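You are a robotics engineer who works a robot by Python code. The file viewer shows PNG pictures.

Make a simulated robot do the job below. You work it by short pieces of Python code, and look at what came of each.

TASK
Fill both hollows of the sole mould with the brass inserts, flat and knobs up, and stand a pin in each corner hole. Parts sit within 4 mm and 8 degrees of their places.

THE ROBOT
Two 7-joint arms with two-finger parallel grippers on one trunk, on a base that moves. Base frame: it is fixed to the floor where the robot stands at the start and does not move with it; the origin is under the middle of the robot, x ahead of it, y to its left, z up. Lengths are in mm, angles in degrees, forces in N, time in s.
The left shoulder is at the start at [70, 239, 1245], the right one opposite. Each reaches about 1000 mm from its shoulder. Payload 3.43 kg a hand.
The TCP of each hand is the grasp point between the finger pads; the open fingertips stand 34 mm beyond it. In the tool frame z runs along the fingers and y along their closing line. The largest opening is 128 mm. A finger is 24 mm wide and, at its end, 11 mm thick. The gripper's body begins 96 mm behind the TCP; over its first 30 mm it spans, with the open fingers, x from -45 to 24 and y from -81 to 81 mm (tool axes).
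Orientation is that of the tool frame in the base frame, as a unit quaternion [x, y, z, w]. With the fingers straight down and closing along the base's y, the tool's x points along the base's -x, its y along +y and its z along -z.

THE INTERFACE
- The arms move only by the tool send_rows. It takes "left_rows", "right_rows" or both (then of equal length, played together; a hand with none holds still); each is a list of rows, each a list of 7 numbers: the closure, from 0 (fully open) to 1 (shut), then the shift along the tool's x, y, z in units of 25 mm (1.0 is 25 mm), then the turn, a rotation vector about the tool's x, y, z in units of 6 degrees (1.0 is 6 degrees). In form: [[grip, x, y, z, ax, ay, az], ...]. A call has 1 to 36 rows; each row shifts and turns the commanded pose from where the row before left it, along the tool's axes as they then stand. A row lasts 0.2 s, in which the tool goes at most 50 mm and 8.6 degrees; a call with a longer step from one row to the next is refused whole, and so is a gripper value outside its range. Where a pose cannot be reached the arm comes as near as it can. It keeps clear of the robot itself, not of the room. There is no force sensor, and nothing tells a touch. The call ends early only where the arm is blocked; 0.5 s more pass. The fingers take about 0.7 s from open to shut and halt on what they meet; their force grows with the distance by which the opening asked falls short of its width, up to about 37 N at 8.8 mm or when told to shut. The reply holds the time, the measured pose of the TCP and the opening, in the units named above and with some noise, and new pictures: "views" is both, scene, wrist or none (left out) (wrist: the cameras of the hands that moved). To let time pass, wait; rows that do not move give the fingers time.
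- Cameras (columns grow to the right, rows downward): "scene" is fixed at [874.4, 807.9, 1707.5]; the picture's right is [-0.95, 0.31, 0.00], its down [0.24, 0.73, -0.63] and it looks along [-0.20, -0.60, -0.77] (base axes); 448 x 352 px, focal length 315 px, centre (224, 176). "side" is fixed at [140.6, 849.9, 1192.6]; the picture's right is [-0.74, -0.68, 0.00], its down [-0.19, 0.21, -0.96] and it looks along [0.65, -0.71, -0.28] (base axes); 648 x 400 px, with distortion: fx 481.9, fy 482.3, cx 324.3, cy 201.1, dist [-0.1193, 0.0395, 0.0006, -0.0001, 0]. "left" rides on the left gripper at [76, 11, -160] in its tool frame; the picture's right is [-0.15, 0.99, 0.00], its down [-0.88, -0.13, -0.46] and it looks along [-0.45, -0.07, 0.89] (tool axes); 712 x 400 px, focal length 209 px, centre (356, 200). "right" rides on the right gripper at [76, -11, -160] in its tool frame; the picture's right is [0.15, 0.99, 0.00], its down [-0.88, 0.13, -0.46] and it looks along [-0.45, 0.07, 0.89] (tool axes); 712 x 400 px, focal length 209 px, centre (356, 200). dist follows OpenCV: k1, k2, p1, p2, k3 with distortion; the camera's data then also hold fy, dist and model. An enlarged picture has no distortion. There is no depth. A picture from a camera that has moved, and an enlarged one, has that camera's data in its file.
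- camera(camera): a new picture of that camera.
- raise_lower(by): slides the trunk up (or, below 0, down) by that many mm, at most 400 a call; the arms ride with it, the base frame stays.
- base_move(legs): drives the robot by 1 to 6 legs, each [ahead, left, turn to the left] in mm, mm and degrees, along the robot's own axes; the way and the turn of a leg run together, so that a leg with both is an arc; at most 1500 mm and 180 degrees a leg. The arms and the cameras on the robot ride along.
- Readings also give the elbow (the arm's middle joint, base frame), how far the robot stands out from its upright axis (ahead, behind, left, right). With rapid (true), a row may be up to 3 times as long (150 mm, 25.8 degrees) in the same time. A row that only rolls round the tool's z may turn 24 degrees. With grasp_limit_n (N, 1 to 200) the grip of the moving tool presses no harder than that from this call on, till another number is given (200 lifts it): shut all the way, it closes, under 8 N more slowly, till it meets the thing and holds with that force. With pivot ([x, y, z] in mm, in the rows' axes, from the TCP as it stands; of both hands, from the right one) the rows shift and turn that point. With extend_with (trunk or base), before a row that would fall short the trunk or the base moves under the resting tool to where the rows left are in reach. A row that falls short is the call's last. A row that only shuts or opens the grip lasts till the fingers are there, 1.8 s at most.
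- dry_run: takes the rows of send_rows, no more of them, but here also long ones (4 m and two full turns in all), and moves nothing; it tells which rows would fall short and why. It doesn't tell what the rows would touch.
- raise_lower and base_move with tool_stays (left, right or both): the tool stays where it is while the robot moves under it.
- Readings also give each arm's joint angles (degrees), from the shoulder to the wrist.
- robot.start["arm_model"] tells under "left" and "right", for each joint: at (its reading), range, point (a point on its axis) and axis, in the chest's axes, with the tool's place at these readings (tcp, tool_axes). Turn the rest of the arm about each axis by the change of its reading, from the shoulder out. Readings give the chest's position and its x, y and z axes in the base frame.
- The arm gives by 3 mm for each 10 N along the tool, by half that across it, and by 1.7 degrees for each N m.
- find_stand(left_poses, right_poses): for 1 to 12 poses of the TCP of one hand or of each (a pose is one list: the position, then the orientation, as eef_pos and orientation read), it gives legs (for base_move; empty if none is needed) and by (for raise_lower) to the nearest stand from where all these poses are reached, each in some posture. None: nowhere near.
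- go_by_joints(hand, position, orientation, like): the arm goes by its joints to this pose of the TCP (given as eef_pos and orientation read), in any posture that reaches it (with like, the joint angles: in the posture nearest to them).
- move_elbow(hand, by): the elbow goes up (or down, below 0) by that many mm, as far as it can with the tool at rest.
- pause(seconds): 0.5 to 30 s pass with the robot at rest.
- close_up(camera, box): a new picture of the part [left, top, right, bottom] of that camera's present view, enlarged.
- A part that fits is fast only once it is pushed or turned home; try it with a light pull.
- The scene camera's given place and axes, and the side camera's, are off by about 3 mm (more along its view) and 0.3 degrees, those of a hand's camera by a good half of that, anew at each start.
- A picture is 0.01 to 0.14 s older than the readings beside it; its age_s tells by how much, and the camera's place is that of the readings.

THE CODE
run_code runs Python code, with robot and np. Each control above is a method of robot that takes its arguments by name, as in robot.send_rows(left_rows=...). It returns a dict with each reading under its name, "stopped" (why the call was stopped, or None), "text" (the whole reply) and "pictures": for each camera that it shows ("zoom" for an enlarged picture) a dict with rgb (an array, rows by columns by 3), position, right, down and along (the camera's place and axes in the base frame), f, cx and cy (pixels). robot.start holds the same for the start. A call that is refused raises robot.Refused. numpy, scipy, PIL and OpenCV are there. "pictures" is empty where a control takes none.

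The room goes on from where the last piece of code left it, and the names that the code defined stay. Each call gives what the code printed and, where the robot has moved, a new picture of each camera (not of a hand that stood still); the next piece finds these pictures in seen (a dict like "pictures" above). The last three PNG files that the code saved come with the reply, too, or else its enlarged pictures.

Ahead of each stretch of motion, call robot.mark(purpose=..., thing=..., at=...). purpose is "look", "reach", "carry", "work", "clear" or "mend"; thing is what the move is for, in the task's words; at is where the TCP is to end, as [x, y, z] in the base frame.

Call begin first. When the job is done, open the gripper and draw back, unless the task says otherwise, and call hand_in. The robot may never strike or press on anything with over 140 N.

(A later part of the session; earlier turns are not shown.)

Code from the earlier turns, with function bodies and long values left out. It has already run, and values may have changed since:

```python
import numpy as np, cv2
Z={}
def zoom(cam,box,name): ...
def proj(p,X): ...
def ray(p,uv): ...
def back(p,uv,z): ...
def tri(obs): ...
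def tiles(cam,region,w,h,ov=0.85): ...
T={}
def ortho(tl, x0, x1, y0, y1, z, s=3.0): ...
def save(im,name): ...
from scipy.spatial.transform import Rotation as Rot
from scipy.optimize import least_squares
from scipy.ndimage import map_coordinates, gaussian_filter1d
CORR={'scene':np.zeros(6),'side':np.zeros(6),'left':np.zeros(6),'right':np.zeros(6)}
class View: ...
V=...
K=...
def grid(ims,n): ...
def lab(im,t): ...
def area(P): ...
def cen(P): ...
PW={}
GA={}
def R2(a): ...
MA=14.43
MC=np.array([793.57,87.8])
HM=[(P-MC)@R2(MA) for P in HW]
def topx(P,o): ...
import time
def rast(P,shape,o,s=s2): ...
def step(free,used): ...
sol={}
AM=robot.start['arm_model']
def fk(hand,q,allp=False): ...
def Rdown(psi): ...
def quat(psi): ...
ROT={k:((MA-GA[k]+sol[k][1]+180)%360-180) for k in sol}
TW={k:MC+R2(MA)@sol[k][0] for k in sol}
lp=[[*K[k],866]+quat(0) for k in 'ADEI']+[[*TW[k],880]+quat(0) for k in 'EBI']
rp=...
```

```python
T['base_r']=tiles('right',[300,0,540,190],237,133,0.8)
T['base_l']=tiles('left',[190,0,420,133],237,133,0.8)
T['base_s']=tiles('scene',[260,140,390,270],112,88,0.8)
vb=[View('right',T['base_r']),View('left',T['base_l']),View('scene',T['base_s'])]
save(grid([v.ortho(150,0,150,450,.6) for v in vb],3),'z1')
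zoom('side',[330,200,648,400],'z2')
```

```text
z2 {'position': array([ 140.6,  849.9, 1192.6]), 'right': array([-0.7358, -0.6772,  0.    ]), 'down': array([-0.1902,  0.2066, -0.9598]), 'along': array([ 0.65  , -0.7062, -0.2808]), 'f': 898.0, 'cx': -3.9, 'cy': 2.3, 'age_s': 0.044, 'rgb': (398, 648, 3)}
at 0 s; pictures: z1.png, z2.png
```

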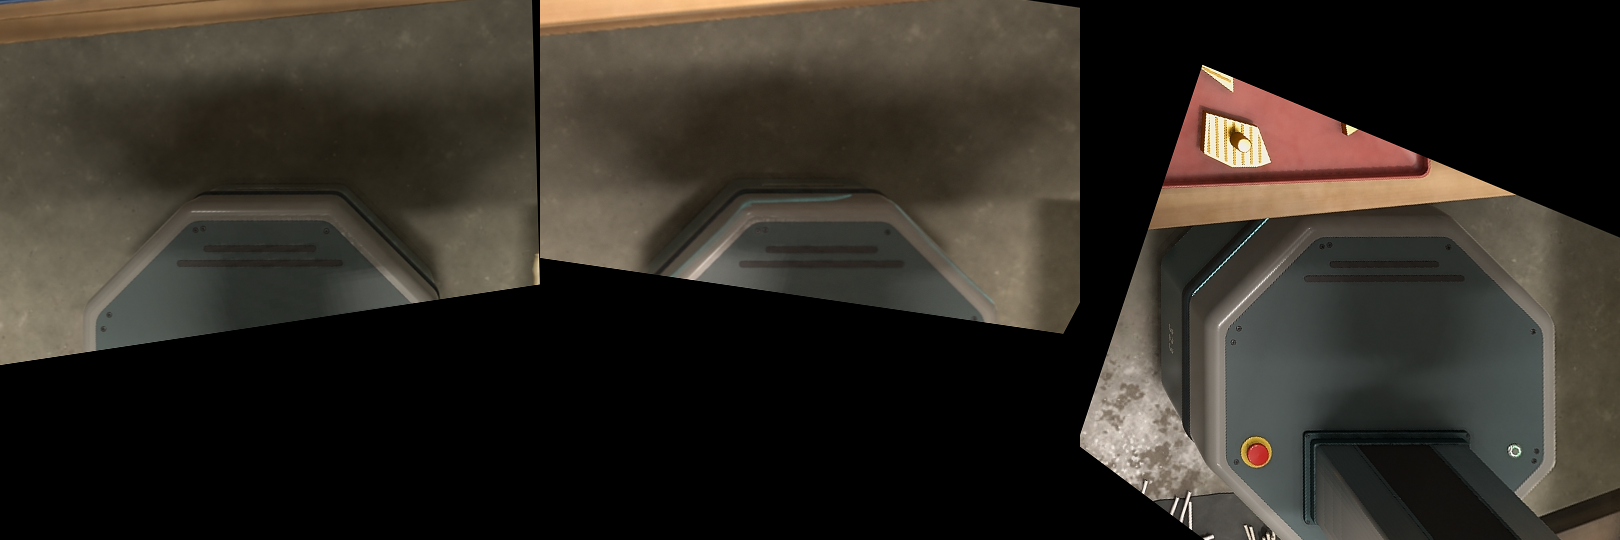

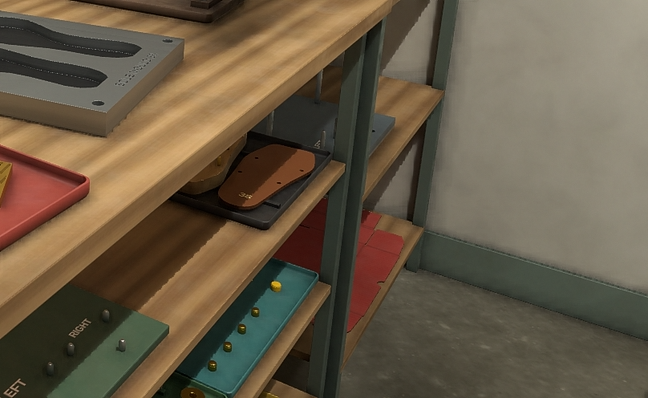

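```python
RED='ABCDEFGHI';BRN='JKLMNOP'
HOLES=np.array([[633.7,162.4],[897.4,230.2],[953.4,12.9],[689.8,-54.2]])
PINS=np.array([[778.5,-294],[785.9,-342.2],[793.7,-390.8],[800.1,-439]])
Lp=np.array([K[k] for k in RED]+[TW[k] for k in RED]); Rp=np.array([K[k] for k in BRN]+[TW[k] for k in BRN]+list(HOLES)+list(PINS))
nb=np.array([np.cos(np.radians(5.8)),np.sin(np.radians(5.8))]); db_=nb@[555,0]
def stand(h,by,marg=20):
    ext=max(323*np.cos(np.radians(h+22.5+45*i-5.8)) for i in range(8))
    bx=(db_-ext-marg-nb[1]*by)/nb[0]
    b=np.array([bx,by]); sl=b+R2(h)@[70,239.3]; sr=b+R2(h)@[70,-239.5]
    return bx,np.linalg.norm(Lp-sl,axis=1),np.linalg.norm(Rp-sr,axis=1)
for h in (0,6,10,15,20,25,30,40,51):
    for by in (-60,0,60,120):
        bx,dl,dr_=stand(h,by); print(h,by,round(bx),'L',round(dl.max()),round(dl.min()),'R',round(dr_.max()),round(dr_.min()),np.round(dr_[[0,1,4,7,15]]))
```

```text
0 -60 230 L 681 360 R 798 461 [779. 712. 768. 707. 798.]
0 0 224 L 656 345 R 784 437 [782. 720. 784. 673. 765.]
0 60 218 L 643 340 R 805 421 [789. 733. 805. 643. 734.]
0 120 212 L 677 323 R 829 413 [800. 750. 829. 617. 708.]
6 -60 241 L 690 371 R 766 426 [743. 677. 734. 676. 766.]
6 0 235 L 667 358 R 752 402 [746. 685. 752. 640. 732.]
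6 60 228 L 659 352 R 774 385 [754. 699. 774. 609. 701.]
6 120 222 L 693 336 R 799 377 [766. 718. 799. 582. 673.]
10 -60 233 L 711 394 R 756 416 [735. 669. 727. 665. 756.]
10 0 227 L 688 382 R 746 391 [738. 678. 746. 630. 721.]
10 60 221 L 683 373 R 768 375 [747. 693. 768. 598. 690.]
10 120 214 L 716 359 R 795 368 [760. 712. 795. 572. 663.]
15 -60 225 L 736 421 R 740 400 [722. 658. 718. 649. 740.]
15 0 219 L 714 410 R 737 376 [727. 668. 737. 614. 706.]
15 60 213 L 710 400 R 761 361 [736. 684. 761. 583. 675.]
15 120 207 L 742 388 R 788 356 [750. 704. 788. 557. 648.]
20 -60 220 L 760 446 R 723 383 [709. 645. 708. 632. 723.]
20 0 214 L 739 437 R 728 360 [714. 657. 728. 597. 688.]
20 60 208 L 735 425 R 753 346 [725. 674. 753. 566. 657.]
20 120 201 L 766 414 R 781 342 [740. 695. 781. 540. 630.]
25 -60 217 L 782 470 R 703 364 [694. 632. 697. 612. 703.]
25 0 211 L 762 461 R 719 341 [701. 645. 719. 577. 669.]
25 60 205 L 756 449 R 745 329 [712. 663. 745. 546. 638.]
25 120 199 L 787 438 R 774 327 [729. 686. 774. 521. 612.]
30 -60 216 L 804 492 R 686 343 [679. 618. 686. 591. 682.]
30 0 210 L 784 483 R 709 322 [686. 632. 709. 556. 647.]
30 60 204 L 775 471 R 736 311 [699. 652. 736. 525. 617.]
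30 120 198 L 804 461 R 767 311 [717. 677. 767. 500. 591.]
40 -60 223 L 841 529 R 663 297 [645. 589. 663. 543. 634.]
40 0 217 L 821 520 R 689 278 [656. 607. 689. 508. 600.]
40 60 211 L 806 508 R 720 272 [672. 630. 720. 478. 570.]
40 120 205 L 830 497 R 754 280 [694. 659. 754. 455. 545.]
51 -60 241 L 873 560 R 640 242 [608. 558. 640. 485. 576.]
51 0 235 L 853 549 R 671 229 [623. 581. 671. 450. 542.]
51 60 228 L 836 539 R 705 232 [644. 609. 705. 422. 513.]
51 120 222 L 843 526 R 743 228 [670. 642. 743. 401. 490.]
at 0 s; pictures: none, as the robot has not moved
```

```python
def o2w(c,r): return np.array([990-r/1.6,600-c/1.6,841])
obs=[]
def addo(v,d):
    for k,(c,r) in d.items(): obs.append((v,k,V[v].proj(o2w(c,r),np.zeros(6))))
addo('l0',{'h0':(698,563),'h3':(1048.5,473.5),'A':(371,153),'B':(396,272),'D':(425,577),'E':(219,637),'F':(164,499)})
addo('r0',{'h0':(693,567),'h3':(1045,476),'I':(61,173),'G':(175,337),'C':(376,436),'F':(150,503),'D':(415,580),'E':(207,641)})
addo('side',{'h0':(700,569),'h3':(1044,482),'h1':(589,148),'h2':(934,63),'I':(90,171),'H':(238,191),'A':(379,151),'B':(407,275),'G':(201,333),'C':(399,433),'F':(177,498),'D':(436,576),'E':(232,634)})
for k,(c,r) in {'A':(296,244),'B':(800,254),'C':(1291,270),'D':(301,780),'E':(792,786),'F':(1282,777),'G':(283,264),'H':(790,248),'I':(1278,251),'J':(362,725),'K':(865,733),'L':(1370,745),'M':(362,255),'N':(858,233),'O':(1368,243),'P':(368,753)}.items():
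    obs.append(('scene',k,V['scene'].proj([K[k][0]+50-r%500/5,K[k][1]+50-c%500/5,827 if k<'J' else 823],np.zeros(6))))
for k,(c,r) in {'h0':(482,1425),'h1':(209,371),'h2':(1074.5,147.5),'h3':(1347,1200)}.items():
    obs.append(('scene',k,V['scene'].proj([990-r/4,282-c/4,841],np.zeros(6))))
for k,uv in zip('JKLMNOP',[(123,178),(225,178),(296,197),(395,202),(257,150),(370,163),(466,171)]):
    obs.append(('side',k,V['side'].proj(back(Z['d_brown'],np.array(uv),840),np.zeros(6))))
names=list(K)+['h0','h1','h2','h3']
x0=np.concatenate([np.zeros(24),[843,841],np.array([K[k] for k in K]).ravel(),HOLES.ravel()])
cams=['scene','side','left','right']
SIG={'scene':np.array([3,3,5,.3,.3,.3]),'side':np.array([3,3,5,.3,.3,.3]),'left':np.array([1.7,1.7,2.5,.2,.2,.2]),'right':np.array([1.7,1.7,2.5,.2,.2,.2])}
def res(x):
    r=[]
    for v,k,uv in obs:
        i=names.index(k); X=[x[26+2*i],x[27+2*i],x[25] if k[0]=='h' else x[24]]
        j=cams.index(V[v].cam); r+=list((V[v].proj(X,x[6*j:6*j+6])-uv)/1.0)
    for j,c in enumerate(cams): r+=list(x[6*j:6*j+6]/SIG[c])
    return np.array(r)
s=least_squares(res,x0,loss='soft_l1'); x=s.x
for j,c in enumerate(cams): CORR[c]=x[6*j:6*j+6].copy(); print(c,np.round(CORR[c],2))
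print('zk,zm',x[24:26],'rms',np.sqrt(np.mean(s.fun[:-24]**2)),np.sqrt(np.diag(np.linalg.inv(s.jac.T@s.jac)))[24:30])
KB={k:x[26+2*i:28+2*i].copy() for i,k in enumerate(names)}
print({k:np.round(v,1).tolist() for k,v in KB.items()})
ZK,ZM=x[24:26]
for z in (14,16,18):
    pass
ims=[]
for k in 'FD':
    for v in V: ims.append(lab(V[v].ortho(*KB[k],ZK-16,50,4),k+v))
save(grid(ims,4),'p1')
```

```text
scene [-0.58  0.44 -4.52 -0.13  0.03 -0.07]
side [ 0.41  2.65  1.43 -0.39  0.03  0.1 ]
left [-1.7  -1.02 -0.8   0.    0.07  0.07]
right [ 0.76  1.63  0.01 -0.09  0.25 -0.06]
zk,zm [846.77151572 844.91006732] rms 0.6689693642314364 [2.43435887 2.45407227 2.38170303 2.07844353 2.15464686 1.97076325]
{'A': [890.1, 365.2], 'B': [813.5, 348.5], 'C': [714.7, 353.9], 'D': [626.4, 330.8], 'E': [589.1, 458.0], 'F': [673.5, 491.8], 'G': [775.6, 476.6], 'H': [864.2, 453.5], 'I': [875.8, 545.3], 'J': [1077.7, -222.7], 'K': [1013.8, -290.0], 'L': [926.7, -277.8], 'M': [852.4, -317.7], 'N': [1061.2, -401.1], 'O': [947.8, -425.9], 'P': [865.8, -459.8], 'h0': [635.2, 161.9], 'h1': [898.8, 230.1], 'h2': [954.7, 12.3], 'h3': [691.3, -55.6]}
at 0 s; pictures: p1.png
```

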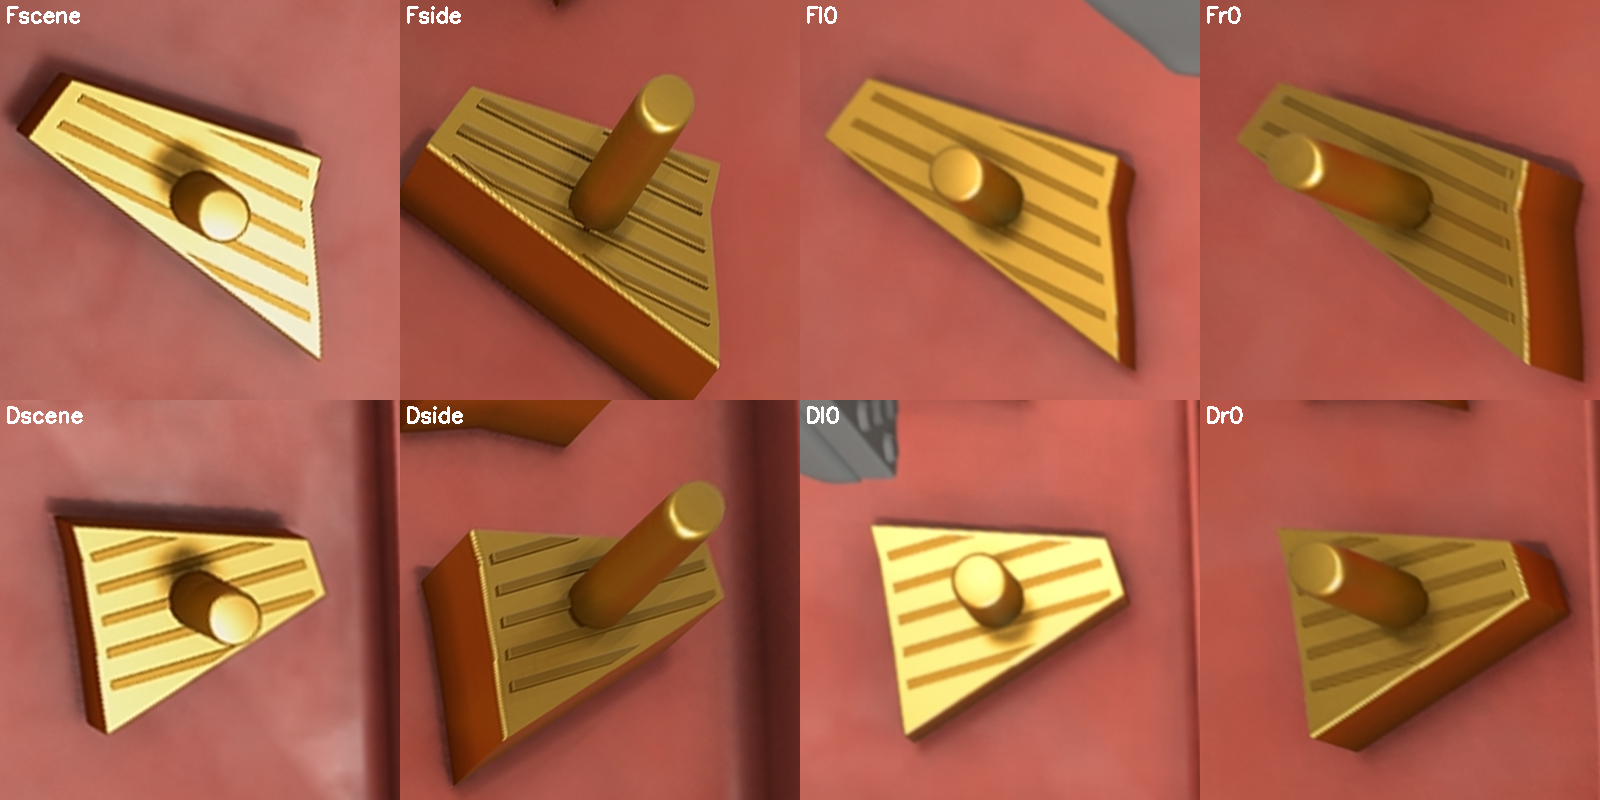

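```python
src=r'''
ST=np.array([-118.2,-113.3,-103.8,-87.6,-66,-42.6,-19.2,4.4,28,51.6,75,95,108.6,117.7])
NS=len(ST)
def hollow(p,side):
    hv=p['hv'].reshape(-1,2)
    return hv.copy() if side==0 else hv*[1,-1]
def hline(p,side):
    # outward normals and offsets of hollow edges
    H=p['hv'].reshape(-1,2); d=np.roll(H,-1,0)-H; n=np.stack([d[:,1],-d[:,0]],1); n/=np.linalg.norm(n,axis=1,keepdims=True)
    o=(n*H).sum(1)
    return (n,o) if side==0 else (n*[1,-1],o)
# piece: side, [(cut, sign)], sign=+1: piece lies where n.x<o
PD={'G':(0,[(0,1)]),'D':(0,[(0,-1),(1,1)]),'H':(0,[(1,-1),(2,1)]),'F':(0,[(2,-1),(3,1)]),
'J':(0,[(3,-1),(4,1),(5,-1)]),'P':(0,[(3,-1),(4,1),(5,1)]),'I':(0,[(4,-1),(6,-1)]),'M':(0,[(4,-1),(6,1)]),
'B':(1,[(7,1)]),'K':(1,[(7,-1),(8,1)]),'N':(1,[(8,-1),(9,1)]),'C':(1,[(9,-1),(10,1)]),
'A':(1,[(10,-1),(11,1),(12,-1)]),'E':(1,[(10,-1),(11,1),(12,1)]),'L':(1,[(11,-1),(13,-1)]),'O':(1,[(11,-1),(13,1)])}
def cuts(p):
    a=np.radians(p['ca']); n=np.stack([np.cos(a),np.sin(a)],1); return n,(n*CP0).sum(1)+p['co']
def plines(p,k):
    side,cs=PD[k]; n,o=hline(p,side); cn,co=cuts(p)
    return np.vstack([n]+[cn[j]*s for j,s in cs]),np.concatenate([o-p['cw'][0]]+[[co[j]*s-p['cg'][0]] for j,s in cs])
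def ppoly(p,k):
    n,o=plines(p,k); m=2*NS
    P=[];ids=[]
    H=hollow(p,PD[k][0])
    for i in range(m):
        a,b=n[i-1],n[i]; bis=(a+b)/(1+a@b); P.append(H[i]-bis*p['cw'][0]); ids.append(i)
    for j in range(m,len(n)):
        Q=[];qi=[]
        for i in range(len(P)):
            a,b=P[i],P[(i+1)%len(P)]; da,db=a@n[j]-o[j],b@n[j]-o[j]
            if da<=0:
                Q.append(a);qi.append(ids[i])
                if db>0: Q.append(a+(b-a)*da/(da-db));qi.append(j)
            elif db<=0: Q.append(a+(b-a)*da/(da-db));qi.append(ids[i])
        P,ids=Q,qi
    return np.array(P),ids,n,o
def l2w(pose,P,c): return (np.asarray(P)-c)@R2(pose[2]).T+pose[:2]
def w2l(pose,P,c): return (np.asarray(P)-pose[:2])@R2(pose[2])+c
def add_z(P,z): P=np.asarray(P,float); return np.concatenate([P,np.full(P.shape[:-1]+(1,),z)],-1)
def hitbox(C,X,lo,hi):
    d=X-C; d=np.where(abs(d)<1e-9,1e-9,d); t0=(lo-C)/d; t1=(hi-C)/d
    a=np.minimum(t0,t1).max(-1); b=np.maximum(t0,t1).min(-1)
    return (a<b)&(a<1)&(b>0)
def occl(v,X):
    uv=v.proj(X); h,w=v.im.shape[:2]; C,R=v.pose()
    bad=(uv[...,0]<12)|(uv[...,1]<12)|(uv[...,0]>w-12)|(uv[...,1]>h-12)|((X-C)@R[2]<=0)
    ii=np.clip(uv.astype(int),0,[w-1,h-1]); bad|=v.im[ii[...,1],ii[...,0]].sum(-1)==0
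    for P,Rt,wd in getattr(v,'tools',[]):
        c=(C-P)@Rt; Y=(X-P)@Rt
        for s in (1,-1):
            for x_,t_,z0,z1 in ((14,14.5,-15,35),(15,24,-100,-3)):
                ys=sorted([s*(wd/2-2),s*(wd/2+t_)])
                bad|=hitbox(c,Y,np.array([-x_,ys[0],z0]),np.array([x_,ys[1],z1]))
        bad|=hitbox(c,Y,np.array([-50,-100,-135]),np.array([27,100,-92]))
    return bad
def occl_cyl(v,X,c,r,z0,z1):
    C,_=v.pose(); bad=np.zeros(len(X),bool)
    for z in np.linspace(z0,z1,8):
        t=(z-C[2])/(X[:,2]-C[2]); Q=C[:2]+(X[:,:2]-C[:2])*t[:,None]
        bad|=(np.linalg.norm(Q-c,axis=1)<r)&(t<=1.001)
    return bad
def measure(v,X,N,W,kind,L=3.0):
    """X points, N outward (material to air) horizontal normals. gives ok, uv, px per mm, shift"""
    if len(X)==0: return np.zeros(0,bool),np.zeros((0,2)),np.zeros(0),np.zeros(0)
    N3=add_z(N,0); T3=add_z(N[:,::-1]*[-1,1],0)
    u0=v.proj(X); dn=v.proj(X+N3*.1)-u0; dt=v.proj(X+T3*.1)-u0; dt/=np.linalg.norm(dt,axis=1,keepdims=True)
    ppm=abs(dn[:,0]*dt[:,1]-dn[:,1]*dt[:,0])*10
    ok=np.zeros(len(X),bool); sh=np.zeros(len(X))
    for i in range(len(X)):
        st=.25/ppm[i]; m=int((W+4/ppm[i])/st); t=np.arange(-m,m+1)*st
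        G=X[i]+t[None,:,None]*N3[i]+np.linspace(-L/2,L/2,9)[:,None,None]*T3[i]
        c=v.samp(G).astype(float).mean(0)
        g=gaussian_filter1d(c,3,axis=0,order=1,mode='nearest'); c=gaussian_filter1d(c,3,axis=0,mode='nearest')
        mag=np.linalg.norm(g,axis=1)
        if kind=='brass':
            b=(c[:,2]+3)/(c.sum(1)+9); sc_=np.gradient(b); thr=.0022
        elif kind=='dark': sc_=-g.mean(1)/(c.mean(1)+20); thr=.012
        elif kind=='light': sc_=g.mean(1)/(c.mean(1)+20); thr=.012
        else: sc_=mag/(c.mean(1)+20); thr=.012
        s2_=np.where(abs(t)<=W,sc_*np.exp(-.5*(t/W)**2),-1); j=int(np.argmax(s2_))
        if sc_[j]<thr or abs(t[j])>W-st: continue
        a=max(1,j-6); j=a+int(np.argmax(mag[a:min(len(t)-1,j+7)]))
        if not(mag[j]>=mag[j-1] and mag[j]>=mag[j+1]): continue
        dd=mag[j-1]-2*mag[j]+mag[j+1]
        sh[i]=t[j]+(st*.5*(mag[j-1]-mag[j+1])/dd if dd<0 else 0); ok[i]=True
    return ok,v.proj(X+N3*sh[:,None]),ppm,sh
def along(P,ids,n,step=3.0,end=1.2):
    pts=[];ii=[]
    for i in range(len(P)):
        a,b=P[i],P[(i+1)%len(P)]; l=np.linalg.norm(b-a); m=int((l-2*end)/step)
        for j in range(m): pts.append(a+(b-a)*(.5+(j-(m-1)/2)*step/l)); ii.append(ids[i])
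    return np.array(pts),np.array(ii)
def obs_piece(p,v,k,pose,ztop,W,others=()):
    P,ids,n,o=ppoly(p,k); pts,ii=along(P,ids,n)
    Xw=l2w(pose,pts,C0[k]); Nw=n[ii]@R2(pose[2]).T; C,_=v.pose()
    s=((Xw-C[:2])*Nw).sum(1)/(C[2]-ztop)
    low=s<0; X=add_z(Xw,ztop); X[low,2]-=p['th'][0]
    good=~occl(v,X)&~occl(v,X+add_z(Nw,0)*1.5)&~occl_cyl(v,X,l2w(pose,C0[k]+p['kn'+k],C0[k]),9.5,ztop,ztop+p['kh'][0])
    for c in others: good&=~occl_cyl(v,X,c,9.5,ztop,ztop+p['kh'][0])
    X,Nw,ii,low,s=X[good],Nw[good],ii[good],low[good],s[good]
    ok,uv,ppm,sh=measure(v,X,Nw,W,'brass')
    return dict(t='piece',v=v,k=k,uv=uv[ok],ppm=ppm[ok],ii=ii[ok],low=low[ok],s=s[ok])
def res_piece(p,o,pose,ztop,c=None):
    X=o['v'].back(o['uv'],ztop-p['th'][0]*o['low'],c)[:,:2]
    n,of=plines(p,o['k']); Q=w2l(pose,X,C0[o['k']]); s=abs(o['s'])
    bev=np.where(o['low'],p['bev'][1],p['bev'][0])*(np.sqrt(1+s*s)-1-s)
    return (Q*n[o['ii']]).sum(1)-of[o['ii']]-bev
def mlines(p):
    n0,o0=hline(p,0);n1,o1=hline(p,1); a,b=p['md']
    return np.vstack([-n0,-n1,[[1,0],[0,1],[-1,0],[0,-1]]]),np.concatenate([-o0,-o1,[a,b,a,b]])
def holes_l(p): return p['hp']*np.array([[-1,1],[1,1],[1,-1],[-1,-1]])
def obs_mould(p,v,W,blocks=(),outer=True):
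    n,o=mlines(p); m=2*NS; a,b=p['md']
    A=[along(hollow(p,0),range(m),n,4),along(hollow(p,1),range(m,2*m),n,4)]
    if outer: A.append(along(np.array([[a,-b],[a,b],[-a,b],[-a,-b]]),range(2*m,2*m+4),n,12))
    pts=np.vstack([q[0] for q in A]); ii=np.concatenate([q[1] for q in A]); nl=n[ii]
    an=np.radians(np.arange(0,360,22.5)); u=np.stack([np.cos(an),np.sin(an)],1)
    for j,h in enumerate(holes_l(p)):
        if j in getattr(v,'pins',()): continue
        pts=np.vstack([pts,h+u*p['hr'][0]]); nl=np.vstack([nl,-u]); ii=np.concatenate([ii,[-1-j]*len(u)])
    pose=p['mp']; X=add_z(l2w(pose,pts,0),p['zm'][0]); Nw=nl@R2(pose[2]).T; C,_=v.pose()
    s=((X[:,:2]-C[:2])*Nw).sum(1)/(C[2]-X[:,2])
    good=~occl(v,X)&~occl(v,X+add_z(Nw,0)*2)&~occl(v,X-add_z(Nw,0)*2)
    for bl in blocks: good&=~bl(v,X)
    out=[]
    for sel,kind,L in ((good&(ii>=0)&(ii<2*m),'dark',3.5),(good&(ii>=2*m)&(s>0),'any',8),(good&(ii<0),'dark',.8)):
        ok,uv,ppm,sh=measure(v,X[sel],Nw[sel],W,kind,L); out.append((uv[ok],ppm[ok],ii[sel][ok],s[sel][ok]))
    uv,ppm,ii,s=[np.concatenate(q) for q in zip(*out)]
    return dict(t='mould',v=v,uv=uv,ppm=ppm,ii=ii,s=s)
def res_mould(p,o,c=None,pose=None,zm=None):
    X=o['v'].back(o['uv'],p['zm'][0] if zm is None else zm,c)[:,:2]; Q=w2l(p['mp'] if pose is None else pose,X,0); n,of=mlines(p); ii=o['ii']; s=o['s']
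    r=(Q*n[ii]).sum(1)-of[ii]; h=ii<0
    r[h]=p['hr'][0]-np.linalg.norm(Q[h]-holes_l(p)[-1-ii[h]],axis=1)
    return r-np.where(s>0,p['bev'][2]*(np.sqrt(1+s*s)-1-s),p['bev'][3]*np.tanh(3*s))
def wgt(o): return 1/np.sqrt((.45/o['ppm'])**2+.07**2)
'''
open('model.py','w').write(src); exec(src)
Hm=HM[0]
outer=np.interp(ST,[-118.4,-113.2,-104,-88.1,-42.8,-19.6,3.8,27,51.4,75,96.4,108.7,117.5],[69.8,76,81.6,83.3,76.8,76.4,82.3,95.9,108.3,108.6,102.5,98.3,94.3])
inner=np.interp(ST,[-118.3,-113.5,-103.7,-88,-65.5,-42.3,-19.8,27.7,50.7,74.3,108.8,117.7],[40,32.6,25.6,20.3,19.4,20.4,18.7,8.3,8.4,13,22.4,28.8])
hv0=np.vstack([np.stack([ST,inner],1),np.stack([ST,outer],1)[::-1]]); print(area(hv0))
# cuts from the layout picture (5 px/mm about (600,650))
cl=[((188,1084),(499,990)),((222,820),(498,915)),((211,699),(531,652)),((97,467),(552,557)),((60,343),(518,236)),((353,283),(298,506)),((248,76),(309,282)),
((707,1080),(1010,1049)),((702,970),(981,827)),((673,644),(983,736)),((648,500),(1070,534)),((650,374),(1124,212)),((952,276),(881,517)),((910,64),(874,293))]
CP0=[];ca=[]
for j,(a,b) in enumerate(cl):
    a,b=[np.array([(650-q[1])/5,(600-q[0])/5]) for q in (a,b)]
    d=b-a; n=np.array([d[1],-d[0]]); 
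    if (j%7<5 and n[0]<0) or (j%7>=5 and n[1]<0): n=-n
    CP0.append((a+b)/2); ca.append(np.degrees(np.arctan2(n[1],n[0])))
CP0=np.array(CP0)
hs=np.array([KB['h%d'%i] for i in range(4)])
p={'hv':hv0.ravel().copy(),'ca':np.array(ca),'co':np.zeros(14),'cw':np.array([.7]),'cg':np.array([.8]),'th':np.array([10.]),'kh':np.array([17.]),'bev':np.zeros(4),
'md':np.array([152.,129.3]),'hp':np.array([136.1,112.4]),'hr':np.array([6.4]),'zm':np.array([ZM]),'zp':np.array([ZK-17,ZK-17]),'mp':np.array([*hs.mean(0),14.45])}
C0={}
for k in PD:
    C0[k]=cen(ppoly(p,k)[0]); p['kn'+k]=np.zeros(2)
    z=827 if k<'J' else 823
    c=V['scene'].back(V['scene'].proj(add_z(cen(PW[k]),z),np.zeros(6)),ZK-17)[:2]
    p['ps'+k]=np.array([*c,GA[k]-sol[k][1]])
    p['kn'+k]=w2l(p['ps'+k],KB[k],C0[k])-C0[k]
    print(k,np.round(C0[k],1),np.round(sol[k][0]-C0[k],1),np.round(p['kn'+k],1))
```

```text
17046.210700641954
G [-96.3  50. ] [0.3 0. ] [2.1 1. ]
D [-60.6  55.2] [ 0.1 -0.2] [ 0.6 -4. ]
H [-24.2  44.2] [-0.3 -0.7] [-2.4  2.1]
F [12.2 55.6] [-0.2 -0.1] [ 1.1 -0.6]
J [51.5 77.8] [-0.5  0.2] [-0.1 -0.4]
P [49.5 31.3] [-0.5  0.2] [1.  3.2]
I [89.2 84.8] [-1.7  0.2] [ 0. -1.]
M [97.7 43.4] [-0.2  0.1] [-2.8  0.3]
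B [-99.3 -54.1] [-0.2 -0.4] [-0.4  2.4]
K [-65.6 -53. ] [ 0.6 -0.5] [4.7 3.5]
N [-29.2 -42.2] [ 0.2 -0.3] [-2.2 -2.4]
C [  9.8 -50.1] [-0.3 -0.4] [-3.8 -0.8]
A [ 47.6 -38.8] [-0.1 -0.2] [ 3.6 -0.5]
E [ 53.  -85.3] [-0.5 -0.7] [2.3 3. ]
L [ 89.3 -36.5] [-0.3 -0. ] [-0.7  1. ]
O [ 96.9 -78.2] [0.1 0.2] [-2.6 -1.5]
at 0 s; pictures: none, as the robot has not moved
```

```python
src2=r'''
SIGOWN=np.array([.4,.4,.4,.12,.12,.12])
def zp_of(p,k): return p['zp'][0 if k<'J' else 1]
def bundle(p,OBS,PTS,views,free=None,verbose=True,extra=None):
    q=dict(p)
    for c in CORR: q['c_'+c]=CORR[c]
    for v in views:
        if v.cam in('left','right'): q['o_'+v.name]=v.own
    keys=[k for k in q if free is None or free(k)]
    sl={};i=0
    for k in keys: sl[k]=slice(i,i+len(q[k])); i+=len(q[k])
    x=np.concatenate([q[k] for k in keys]).astype(float)
    def cc(q,v): return q['c_'+v.cam]+q.get('o_'+v.name,0)
    blocks=[]
    for o in OBS:
        if len(o['uv'])==0: continue
        v=o['v']; ck=['c_'+v.cam,'o_'+v.name]; w=wgt(o)*o.get('w',1)
        if o['t']=='piece':
            k=o['k']; pk=o.get('pk','ps'+k)
            if 'pk' in o: f=lambda q,o=o,w=w,pk=pk: w*res_piece(q,o,q[pk],q['zm'][0]-q['dep'][0]+q['th'][0],cc(q,o['v']))
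            else: f=lambda q,o=o,w=w,k=k: w*res_piece(q,o,q['ps'+k],zp_of(q,k),cc(q,o['v']))
            blocks.append((f,ck+[pk,'hv','ca','co','cw','cg','th','bev','zp','zm','dep'],True))
        else: blocks.append((lambda q,o=o,w=w: w*res_mould(q,o,cc(q,o['v'])),ck+['hv','bev','md','hp','hr','zm','mp'],True))
    for v,k,uv,sg in PTS:
        blocks.append((lambda q,v=v,k=k,uv=uv,sg=sg:(v.proj(add_z(l2w(q['ps'+k],C0[k]+q['kn'+k],C0[k]),zp_of(q,k)+q['kh'][0]),cc(q,v))-uv)/sg,['c_'+v.cam,'o_'+v.name,'ps'+k,'kn'+k,'zp','kh'],True))
    for c in CORR: blocks.append((lambda q,c=c:q['c_'+c]/SIG[c],['c_'+c],False))
    for k in q:
        if k[:2]=='o_': blocks.append((lambda q,k=k:q[k]/SIGOWN,[k],False))
    blocks.append((lambda q:np.concatenate([(q['hv']-hv0.ravel())/np.tile([.5,1.5],2*NS),(q['hv'][::2][:NS]-q['hv'][::2][NS:][::-1])/.2,q['bev']/.3,[(q['zp'][0]-q['zp'][1])/.2]]),['hv','bev','zp'],False))
    if extra: blocks+=extra
    for it in range(5):
        for k in keys: q[k]=x[sl[k]].copy()
        A=np.eye(len(x))*1e-4; b=np.zeros(len(x)); rs=[]
        for f,dep,rob in blocks:
            r=f(q); idx=[];J=[]
            for k in dep:
                if k not in sl: continue
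                for j in range(len(q[k])):
                    q[k][j]+=1e-4; J.append((f(q)-r)/1e-4); q[k][j]-=1e-4; idx.append(sl[k].start+j)
            rs.append(r)
            if not idx: continue
            J=np.array(J).T; w=1/(1+(r/(1.5 if it>1 else 4))**2) if rob else np.ones(len(r))
            if rob and len(r)>2: w=w*.3
            A[np.ix_(idx,idx)]+=J.T@(J*w[:,None]); b[idx]+=J.T@(w*r)
        x=x-np.linalg.solve(A,b)
    for k in keys: q[k]=x[sl[k]].copy()
    sd=np.sqrt(np.diag(np.linalg.inv(A)))
    for k in keys:
        if k[:2]=='c_': CORR[k[2:]]=q[k]
        elif k[:2]=='o_': [v for v in views if v.name==k[2:]][0].own=q[k]
        else: p[k]=q[k]
    if verbose:
        for k in keys:
            if k in('cw','cg','th','kh','bev','md','hp','hr','zm','zp','mp','dep') or k[:2] in('c_',): print(k,np.round(q[k],2),np.round(sd[sl[k]],2))
        print('median |r|',np.median(abs(np.concatenate(rs))),len(np.concatenate(rs)))
    return {k:sd[sl[k]] for k in keys}
def overlay(v,polys,x,y,z,hw,sc,pts=None,hh=None):
    hh=hh or hw
    im=np.ascontiguousarray(v.ortho(x,y,z,hw,sc,hh))
    def px(X):
        Q=v.back(v.proj(X),z); return np.stack([(y+hw-Q[:,1])*sc-.5,(x+hh-Q[:,0])*sc-.5],1)
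    for X,col in polys: cv2.polylines(im,[np.round(px(X)*16).astype('i4')],True,col,1,cv2.LINE_AA,4)
    if pts is not None and len(pts):
        for a in px(v.back(pts,z)): cv2.circle(im,tuple(np.round(a*16).astype(int)),24,(255,0,255),-1,cv2.LINE_AA,4)
    return im
def circ(c,r,z): a=np.linspace(0,2*np.pi,24,endpoint=False); return add_z(np.asarray(c)+r*np.stack([np.cos(a),np.sin(a)],1),z)
def knob(k,pose=None): return l2w(p['ps'+k] if pose is None else pose,C0[k]+p['kn'+k],C0[k])
def show_piece(v,k,pose=None,z=None,o=None,sc=5):
    pose=p['ps'+k] if pose is None else pose; z=zp_of(p,k) if z is None else z
    P=l2w(pose,ppoly(p,k)[0],C0[k])
    return lab(overlay(v,[(add_z(P,z),(0,255,0)),(circ(knob(k,pose),7,z+p['kh'][0]),(0,255,255))],pose[0],pose[1],z,50,sc,None if o is None else o['uv']),k+' '+v.name)
'''
open('model2.py','w').write(src2); exec(src2)
for n_,v in V.items(): v.name=n_
def toolof(r,h): return (np.array(r[h+'_eef_pos'],float),Rot.from_quat(r[h+'_orientation']).as_matrix(),r[h+'_gripper_width'])
V['l0'].tools=[toolof(robot.start,'left')];V['r0'].tools=[toolof(robot.start,'right')]
PTS=[(V[v],k,uv,1.0) for v,k,uv in obs if k[0]!='h']
def collect(views,W):
    O=[]
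    for v in views:
        O.append(obs_mould(p,v,W))
        for k in PD:
            if k in getattr(v,'gone',()): continue
            O.append(obs_piece(p,v,k,p['ps'+k],zp_of(p,k),W,[knob(j) for j in PD if j!=k and j not in getattr(v,'gone',())]))
    return O
t0=time.time()
for W in (2.5,1.5,1.2):
    OBS=collect(V.values(),W); sd=bundle(p,OBS,PTS,list(V.values()),verbose=W==1.2); print(time.time()-t0)
print(np.round(sd['co'],2),np.round(sd['ca'],2))
oo={(o['v'].name,o.get('k')):o for o in OBS}
save(grid([show_piece(V['scene'],k,o=oo['scene',k],sc=4) for k in sorted(PD)],4),'p1')
save(grid([show_piece(V['side'],k,o=oo['side',k],sc=4) for k in sorted(PD)],4),'p2')
```

```text
7.702619314193726
15.922362089157104
cw [0.94] [0.08]
cg [0.64] [0.05]
th [9.94] [0.11]
kh [16.5] [0.13]
bev [ 0.11  0.16 -0.24  0.13] [0.21 0.2  0.16 0.1 ]
md [151.84 129.93] [0.27 0.25]
hp [135.9  111.91] [0.22 0.19]
hr [6.28] [0.06]
zm [846.24] [1.52]
zp [832.33 832.23] [1.53 1.54]
mp [792.8   87.67  14.38] [1.32 1.28 0.1 ]
c_scene [ 1.05 -0.98 -2.83 -0.11  0.03 -0.15] [1.77 1.41 1.87 0.03 0.07 0.08]
c_side [ 0.5   0.09  1.6  -0.3  -0.02  0.02] [1.62 1.4  1.74 0.01 0.1  0.03]
c_left [-1.4  -0.81 -0.06 -0.11  0.07  0.02] [1.14 1.16 1.49 0.11 0.11 0.12]
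c_right [ 1.24  1.29  1.5  -0.09  0.03 -0.11] [1.25 1.27 1.54 0.11 0.11 0.12]
median |r| 0.215290196182707 2712
25.06325602531433
[0.2  0.2  0.18 0.17 0.2  0.28 0.18 0.2  0.23 0.18 0.16 0.17 0.13 0.27] [0.3  0.3  0.25 0.24 0.33 0.87 0.58 0.65 0.68 0.28 0.24 0.24 0.33 0.84]
at 0 s; pictures: p1.png, p2.png
```

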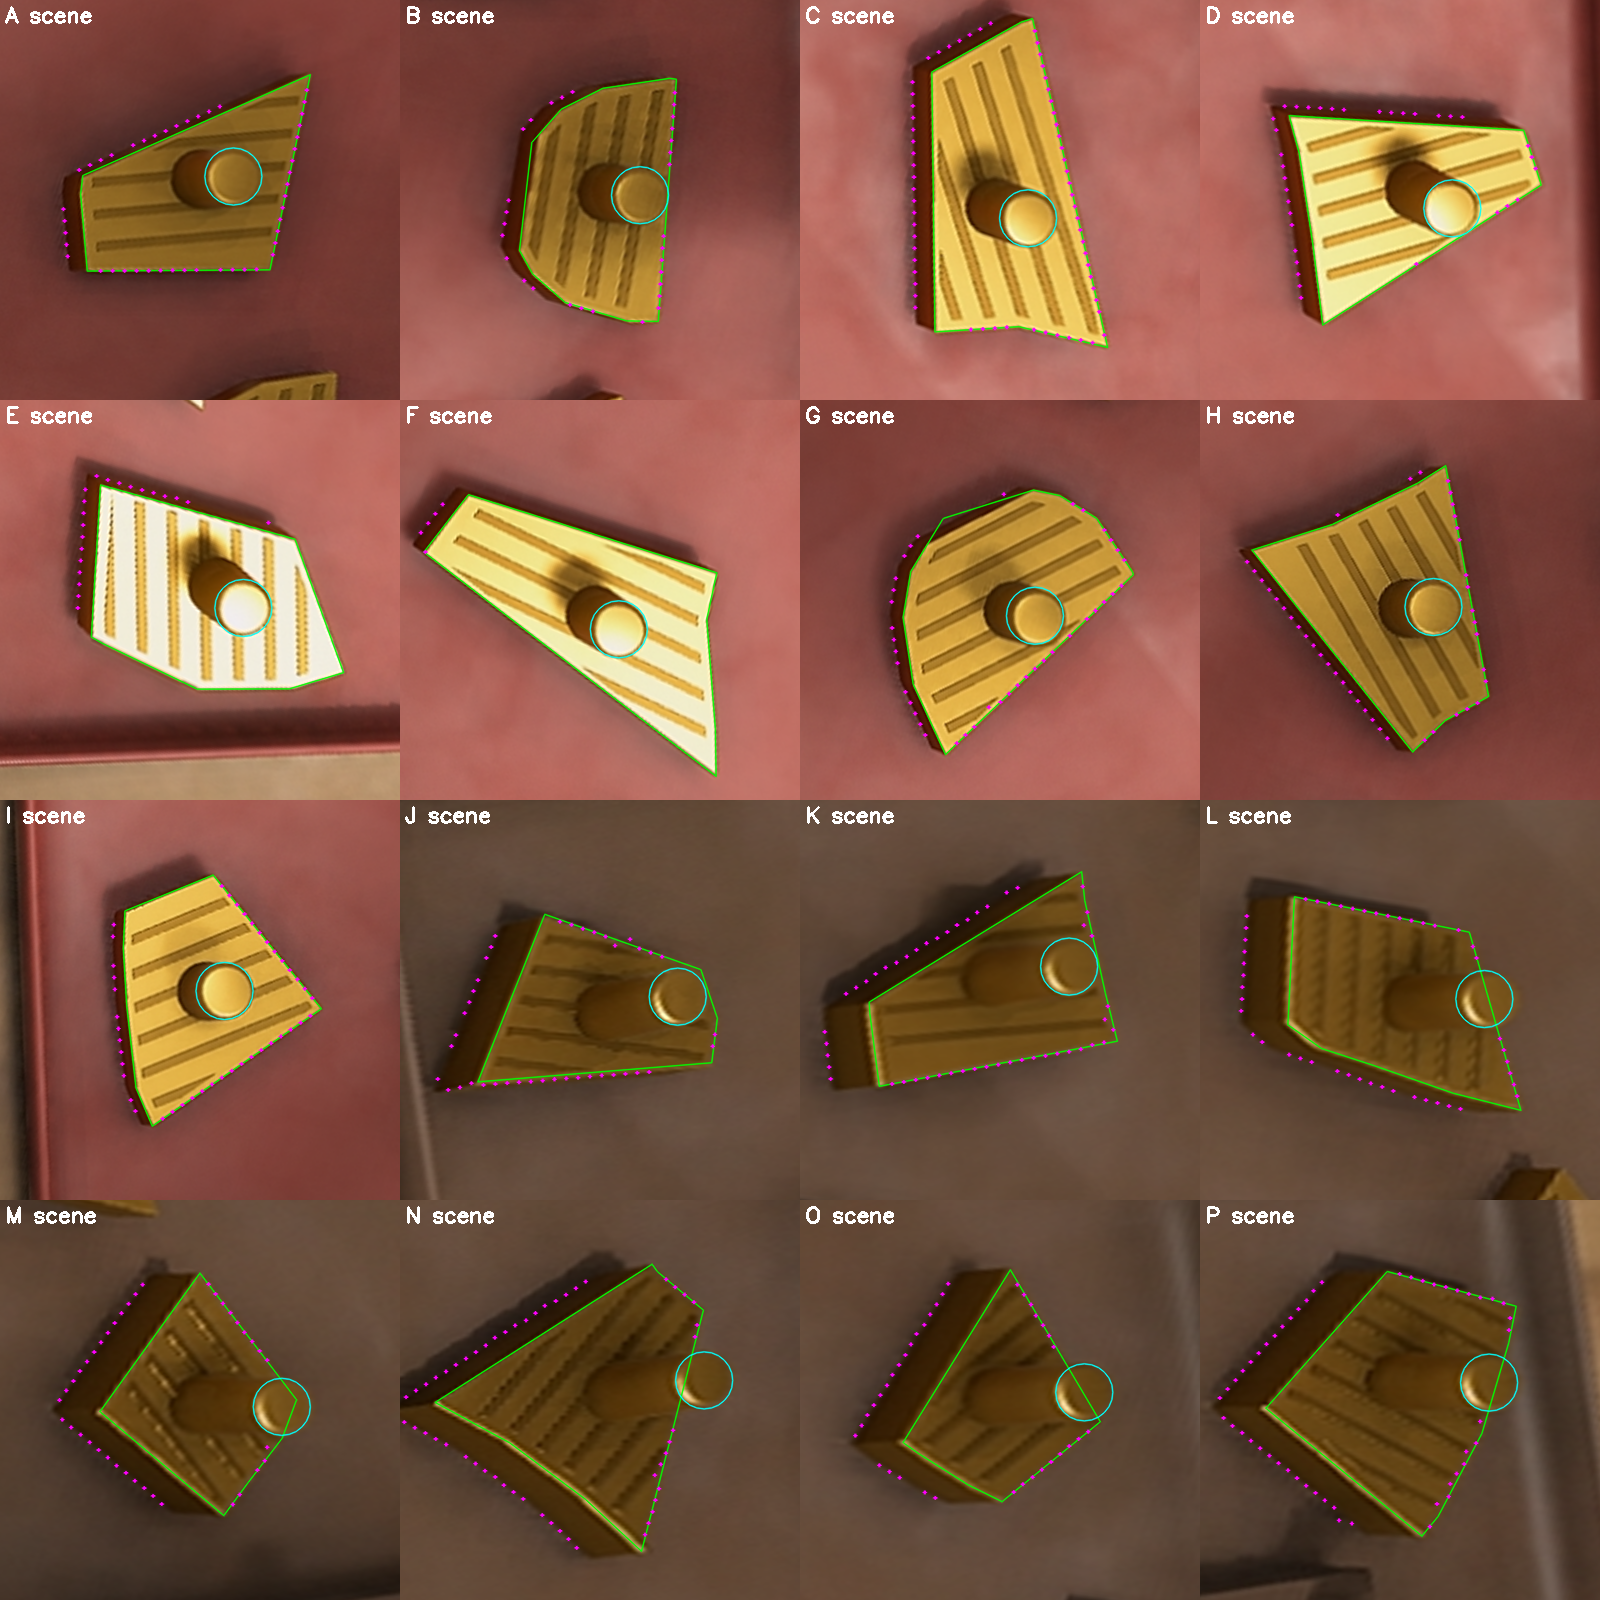

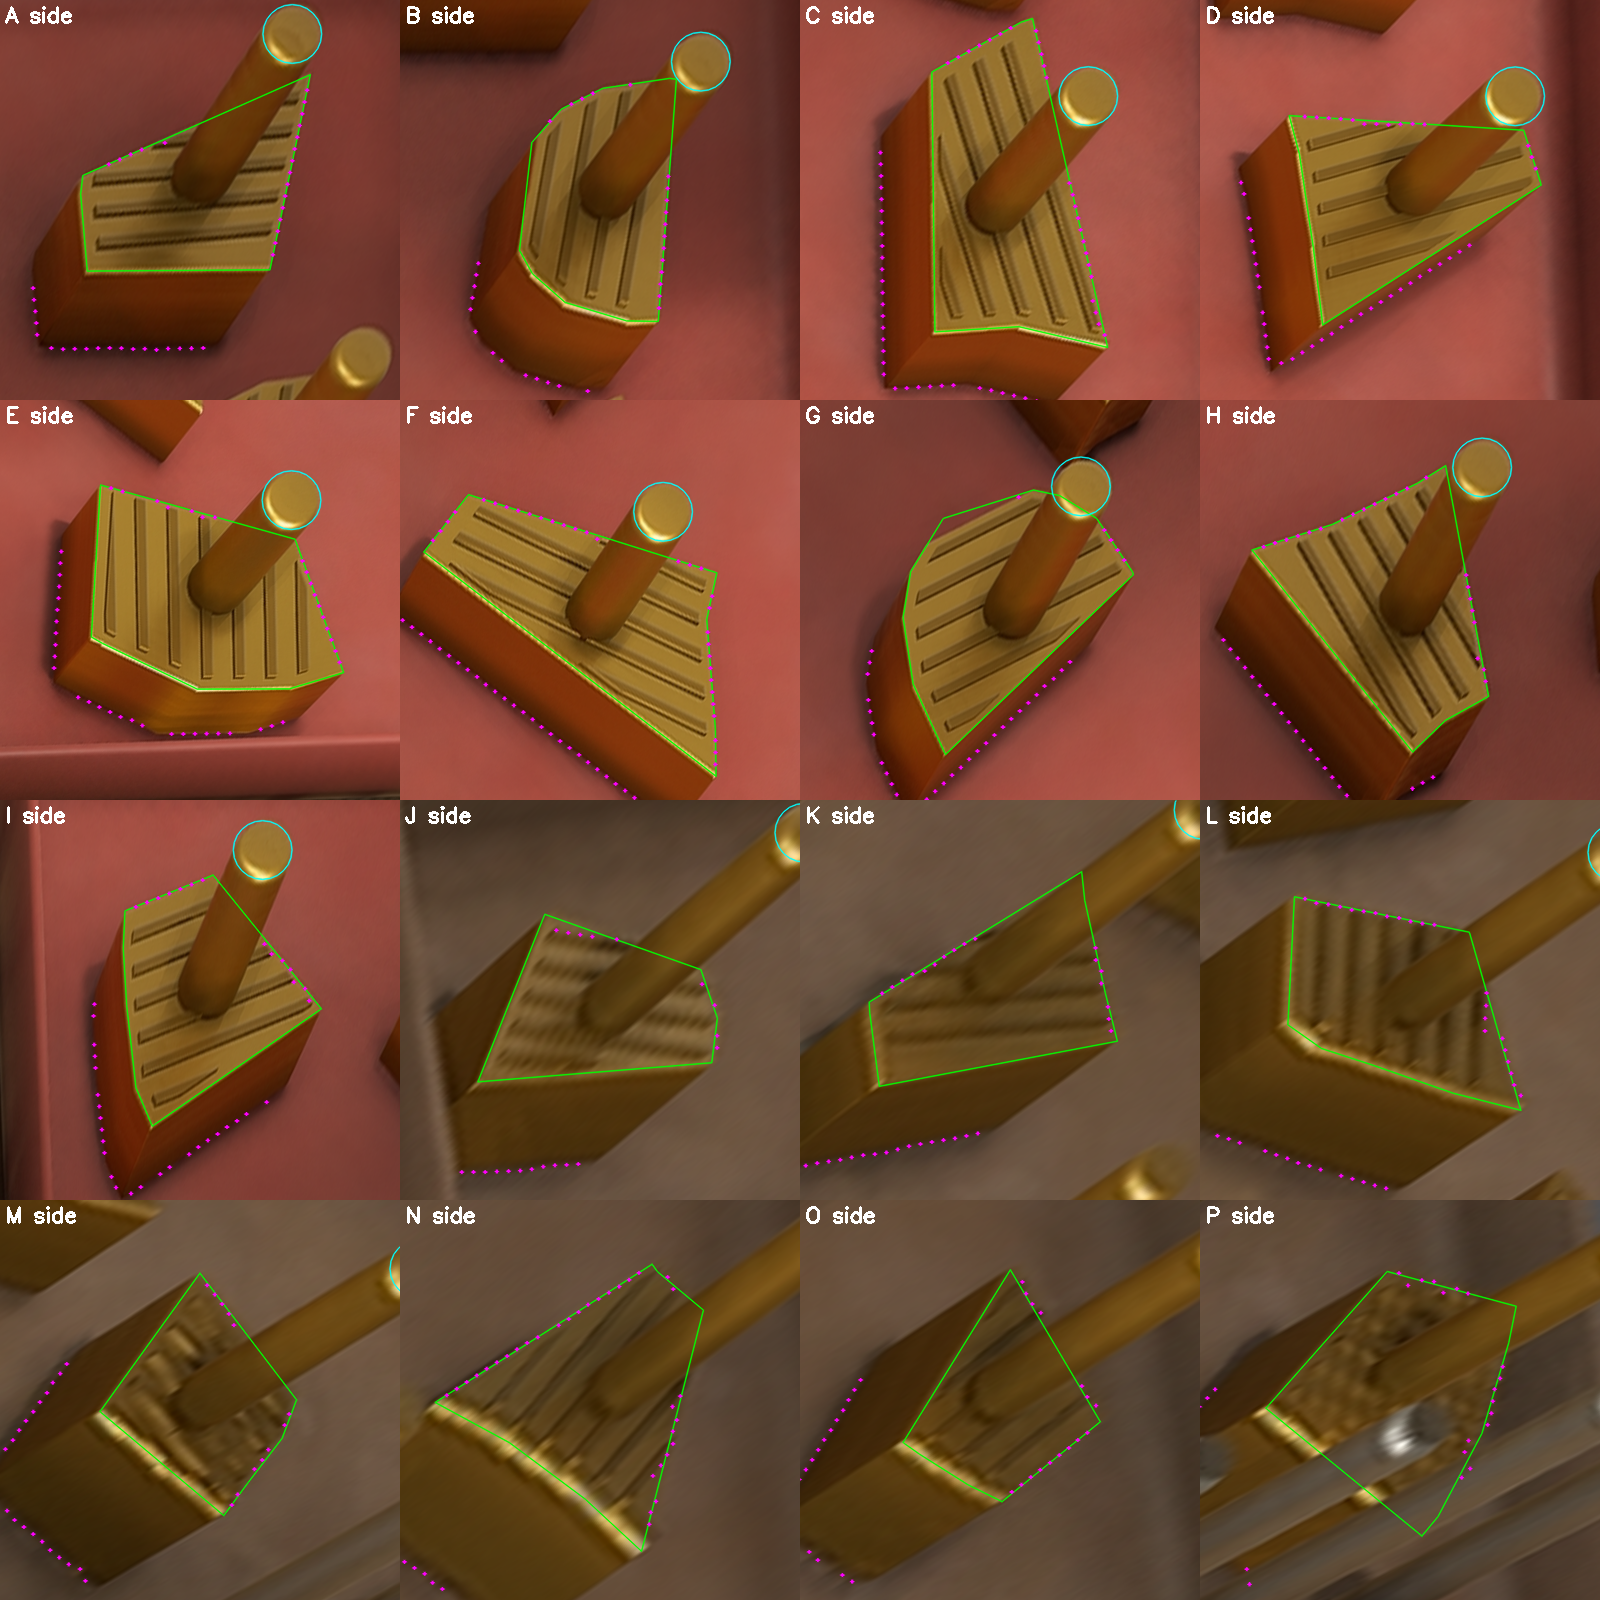

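```python
src=src.replace("a,b=n[i-1],n[i]","a,b=n[(i-1)%m],n[i]"); exec(src); open('model.py','w').write(src)
for k in 'GB':
    c=cen(ppoly(p,k)[0]); kn=knob(k); p['ps'+k][:2]=l2w(p['ps'+k],c,C0[k]); C0[k]=c; p['kn'+k]=w2l(p['ps'+k],kn,c)-c
for W in (1.5,1.2):
    OBS=collect(V.values(),W); sd=bundle(p,OBS,PTS,list(V.values()),verbose=W==1.2)
T['rt']=tiles('right',[240,140,470,230],118,66,0.8)
V['rt']=View('right',T['rt'],'rt'); V['rt'].own=V['r0'].own; V['rt'].tools=V['r0'].tools
def crop(v,uv,hw,k):
    M=np.array([[k,0,-(uv[0]-.5)*k+hw*k-.5],[0,k,-(uv[1]-.5)*k+hw*k-.5]])
    return cv2.warpAffine(v.im,M,(int(2*hw*k),)*2,flags=cv2.INTER_CUBIC),lambda q:(np.asarray(q)-uv+hw)*k-.5
ims=[]
for n_ in('l0','rt'):
    v=V[n_];P,Rt,wd=v.tools[0]
    for s in(-1,1):
        c=v.proj(P+Rt@[0,s*(wd/2+3),28]); im,f=crop(v,c,130,3)
        for L in ([[12,s*wd/2,10],[12,s*wd/2,34],[-12,s*wd/2,34],[-12,s*wd/2,10]],[[12,s*wd/2,34],[12,s*(wd/2+11),34],[12,s*(wd/2+11),10]]):
            cv2.polylines(im,[np.round(f(v.proj(P+np.array(L)@Rt.T))*16).astype('i4')],False,(0,255,0),1,cv2.LINE_AA,4)
        ims.append(im)
save(grid(ims,2),'p1')
pol=[(add_z(l2w(p['mp'],hollow(p,s),0),p['zm'][0]-d),col) for s in(0,1) for d,col in((0,(0,255,0)),(13,(255,0,0)))]
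save(overlay(V['side'],pol,793,88,p['zm'][0],150,4),'p2')
del V['rt']
```

```text
cw [0.94] [0.08]
cg [0.63] [0.04]
th [9.95] [0.11]
kh [16.5] [0.13]
bev [ 0.11  0.17 -0.25  0.14] [0.21 0.2  0.16 0.1 ]
md [151.87 129.96] [0.27 0.26]
hp [135.92 111.93] [0.22 0.19]
hr [6.28] [0.06]
zm [846.16] [1.52]
zp [832.25 832.16] [1.53 1.54]
mp [792.83  87.65  14.38] [1.32 1.28 0.1 ]
c_scene [ 1.05 -0.9  -2.98 -0.11  0.03 -0.15] [1.77 1.41 1.88 0.03 0.07 0.08]
c_side [ 0.48  0.14  1.47 -0.3  -0.02  0.03] [1.63 1.4  1.74 0.01 0.1  0.03]
c_left [-1.38 -0.78 -0.09 -0.11  0.07  0.02] [1.14 1.16 1.49 0.11 0.11 0.12]
c_right [ 1.17  1.26  1.48 -0.09  0.03 -0.11] [1.25 1.27 1.54 0.11 0.11 0.12]
median |r| 0.21846852589658822 2758
at 0 s; pictures: p1.png, p2.png
```

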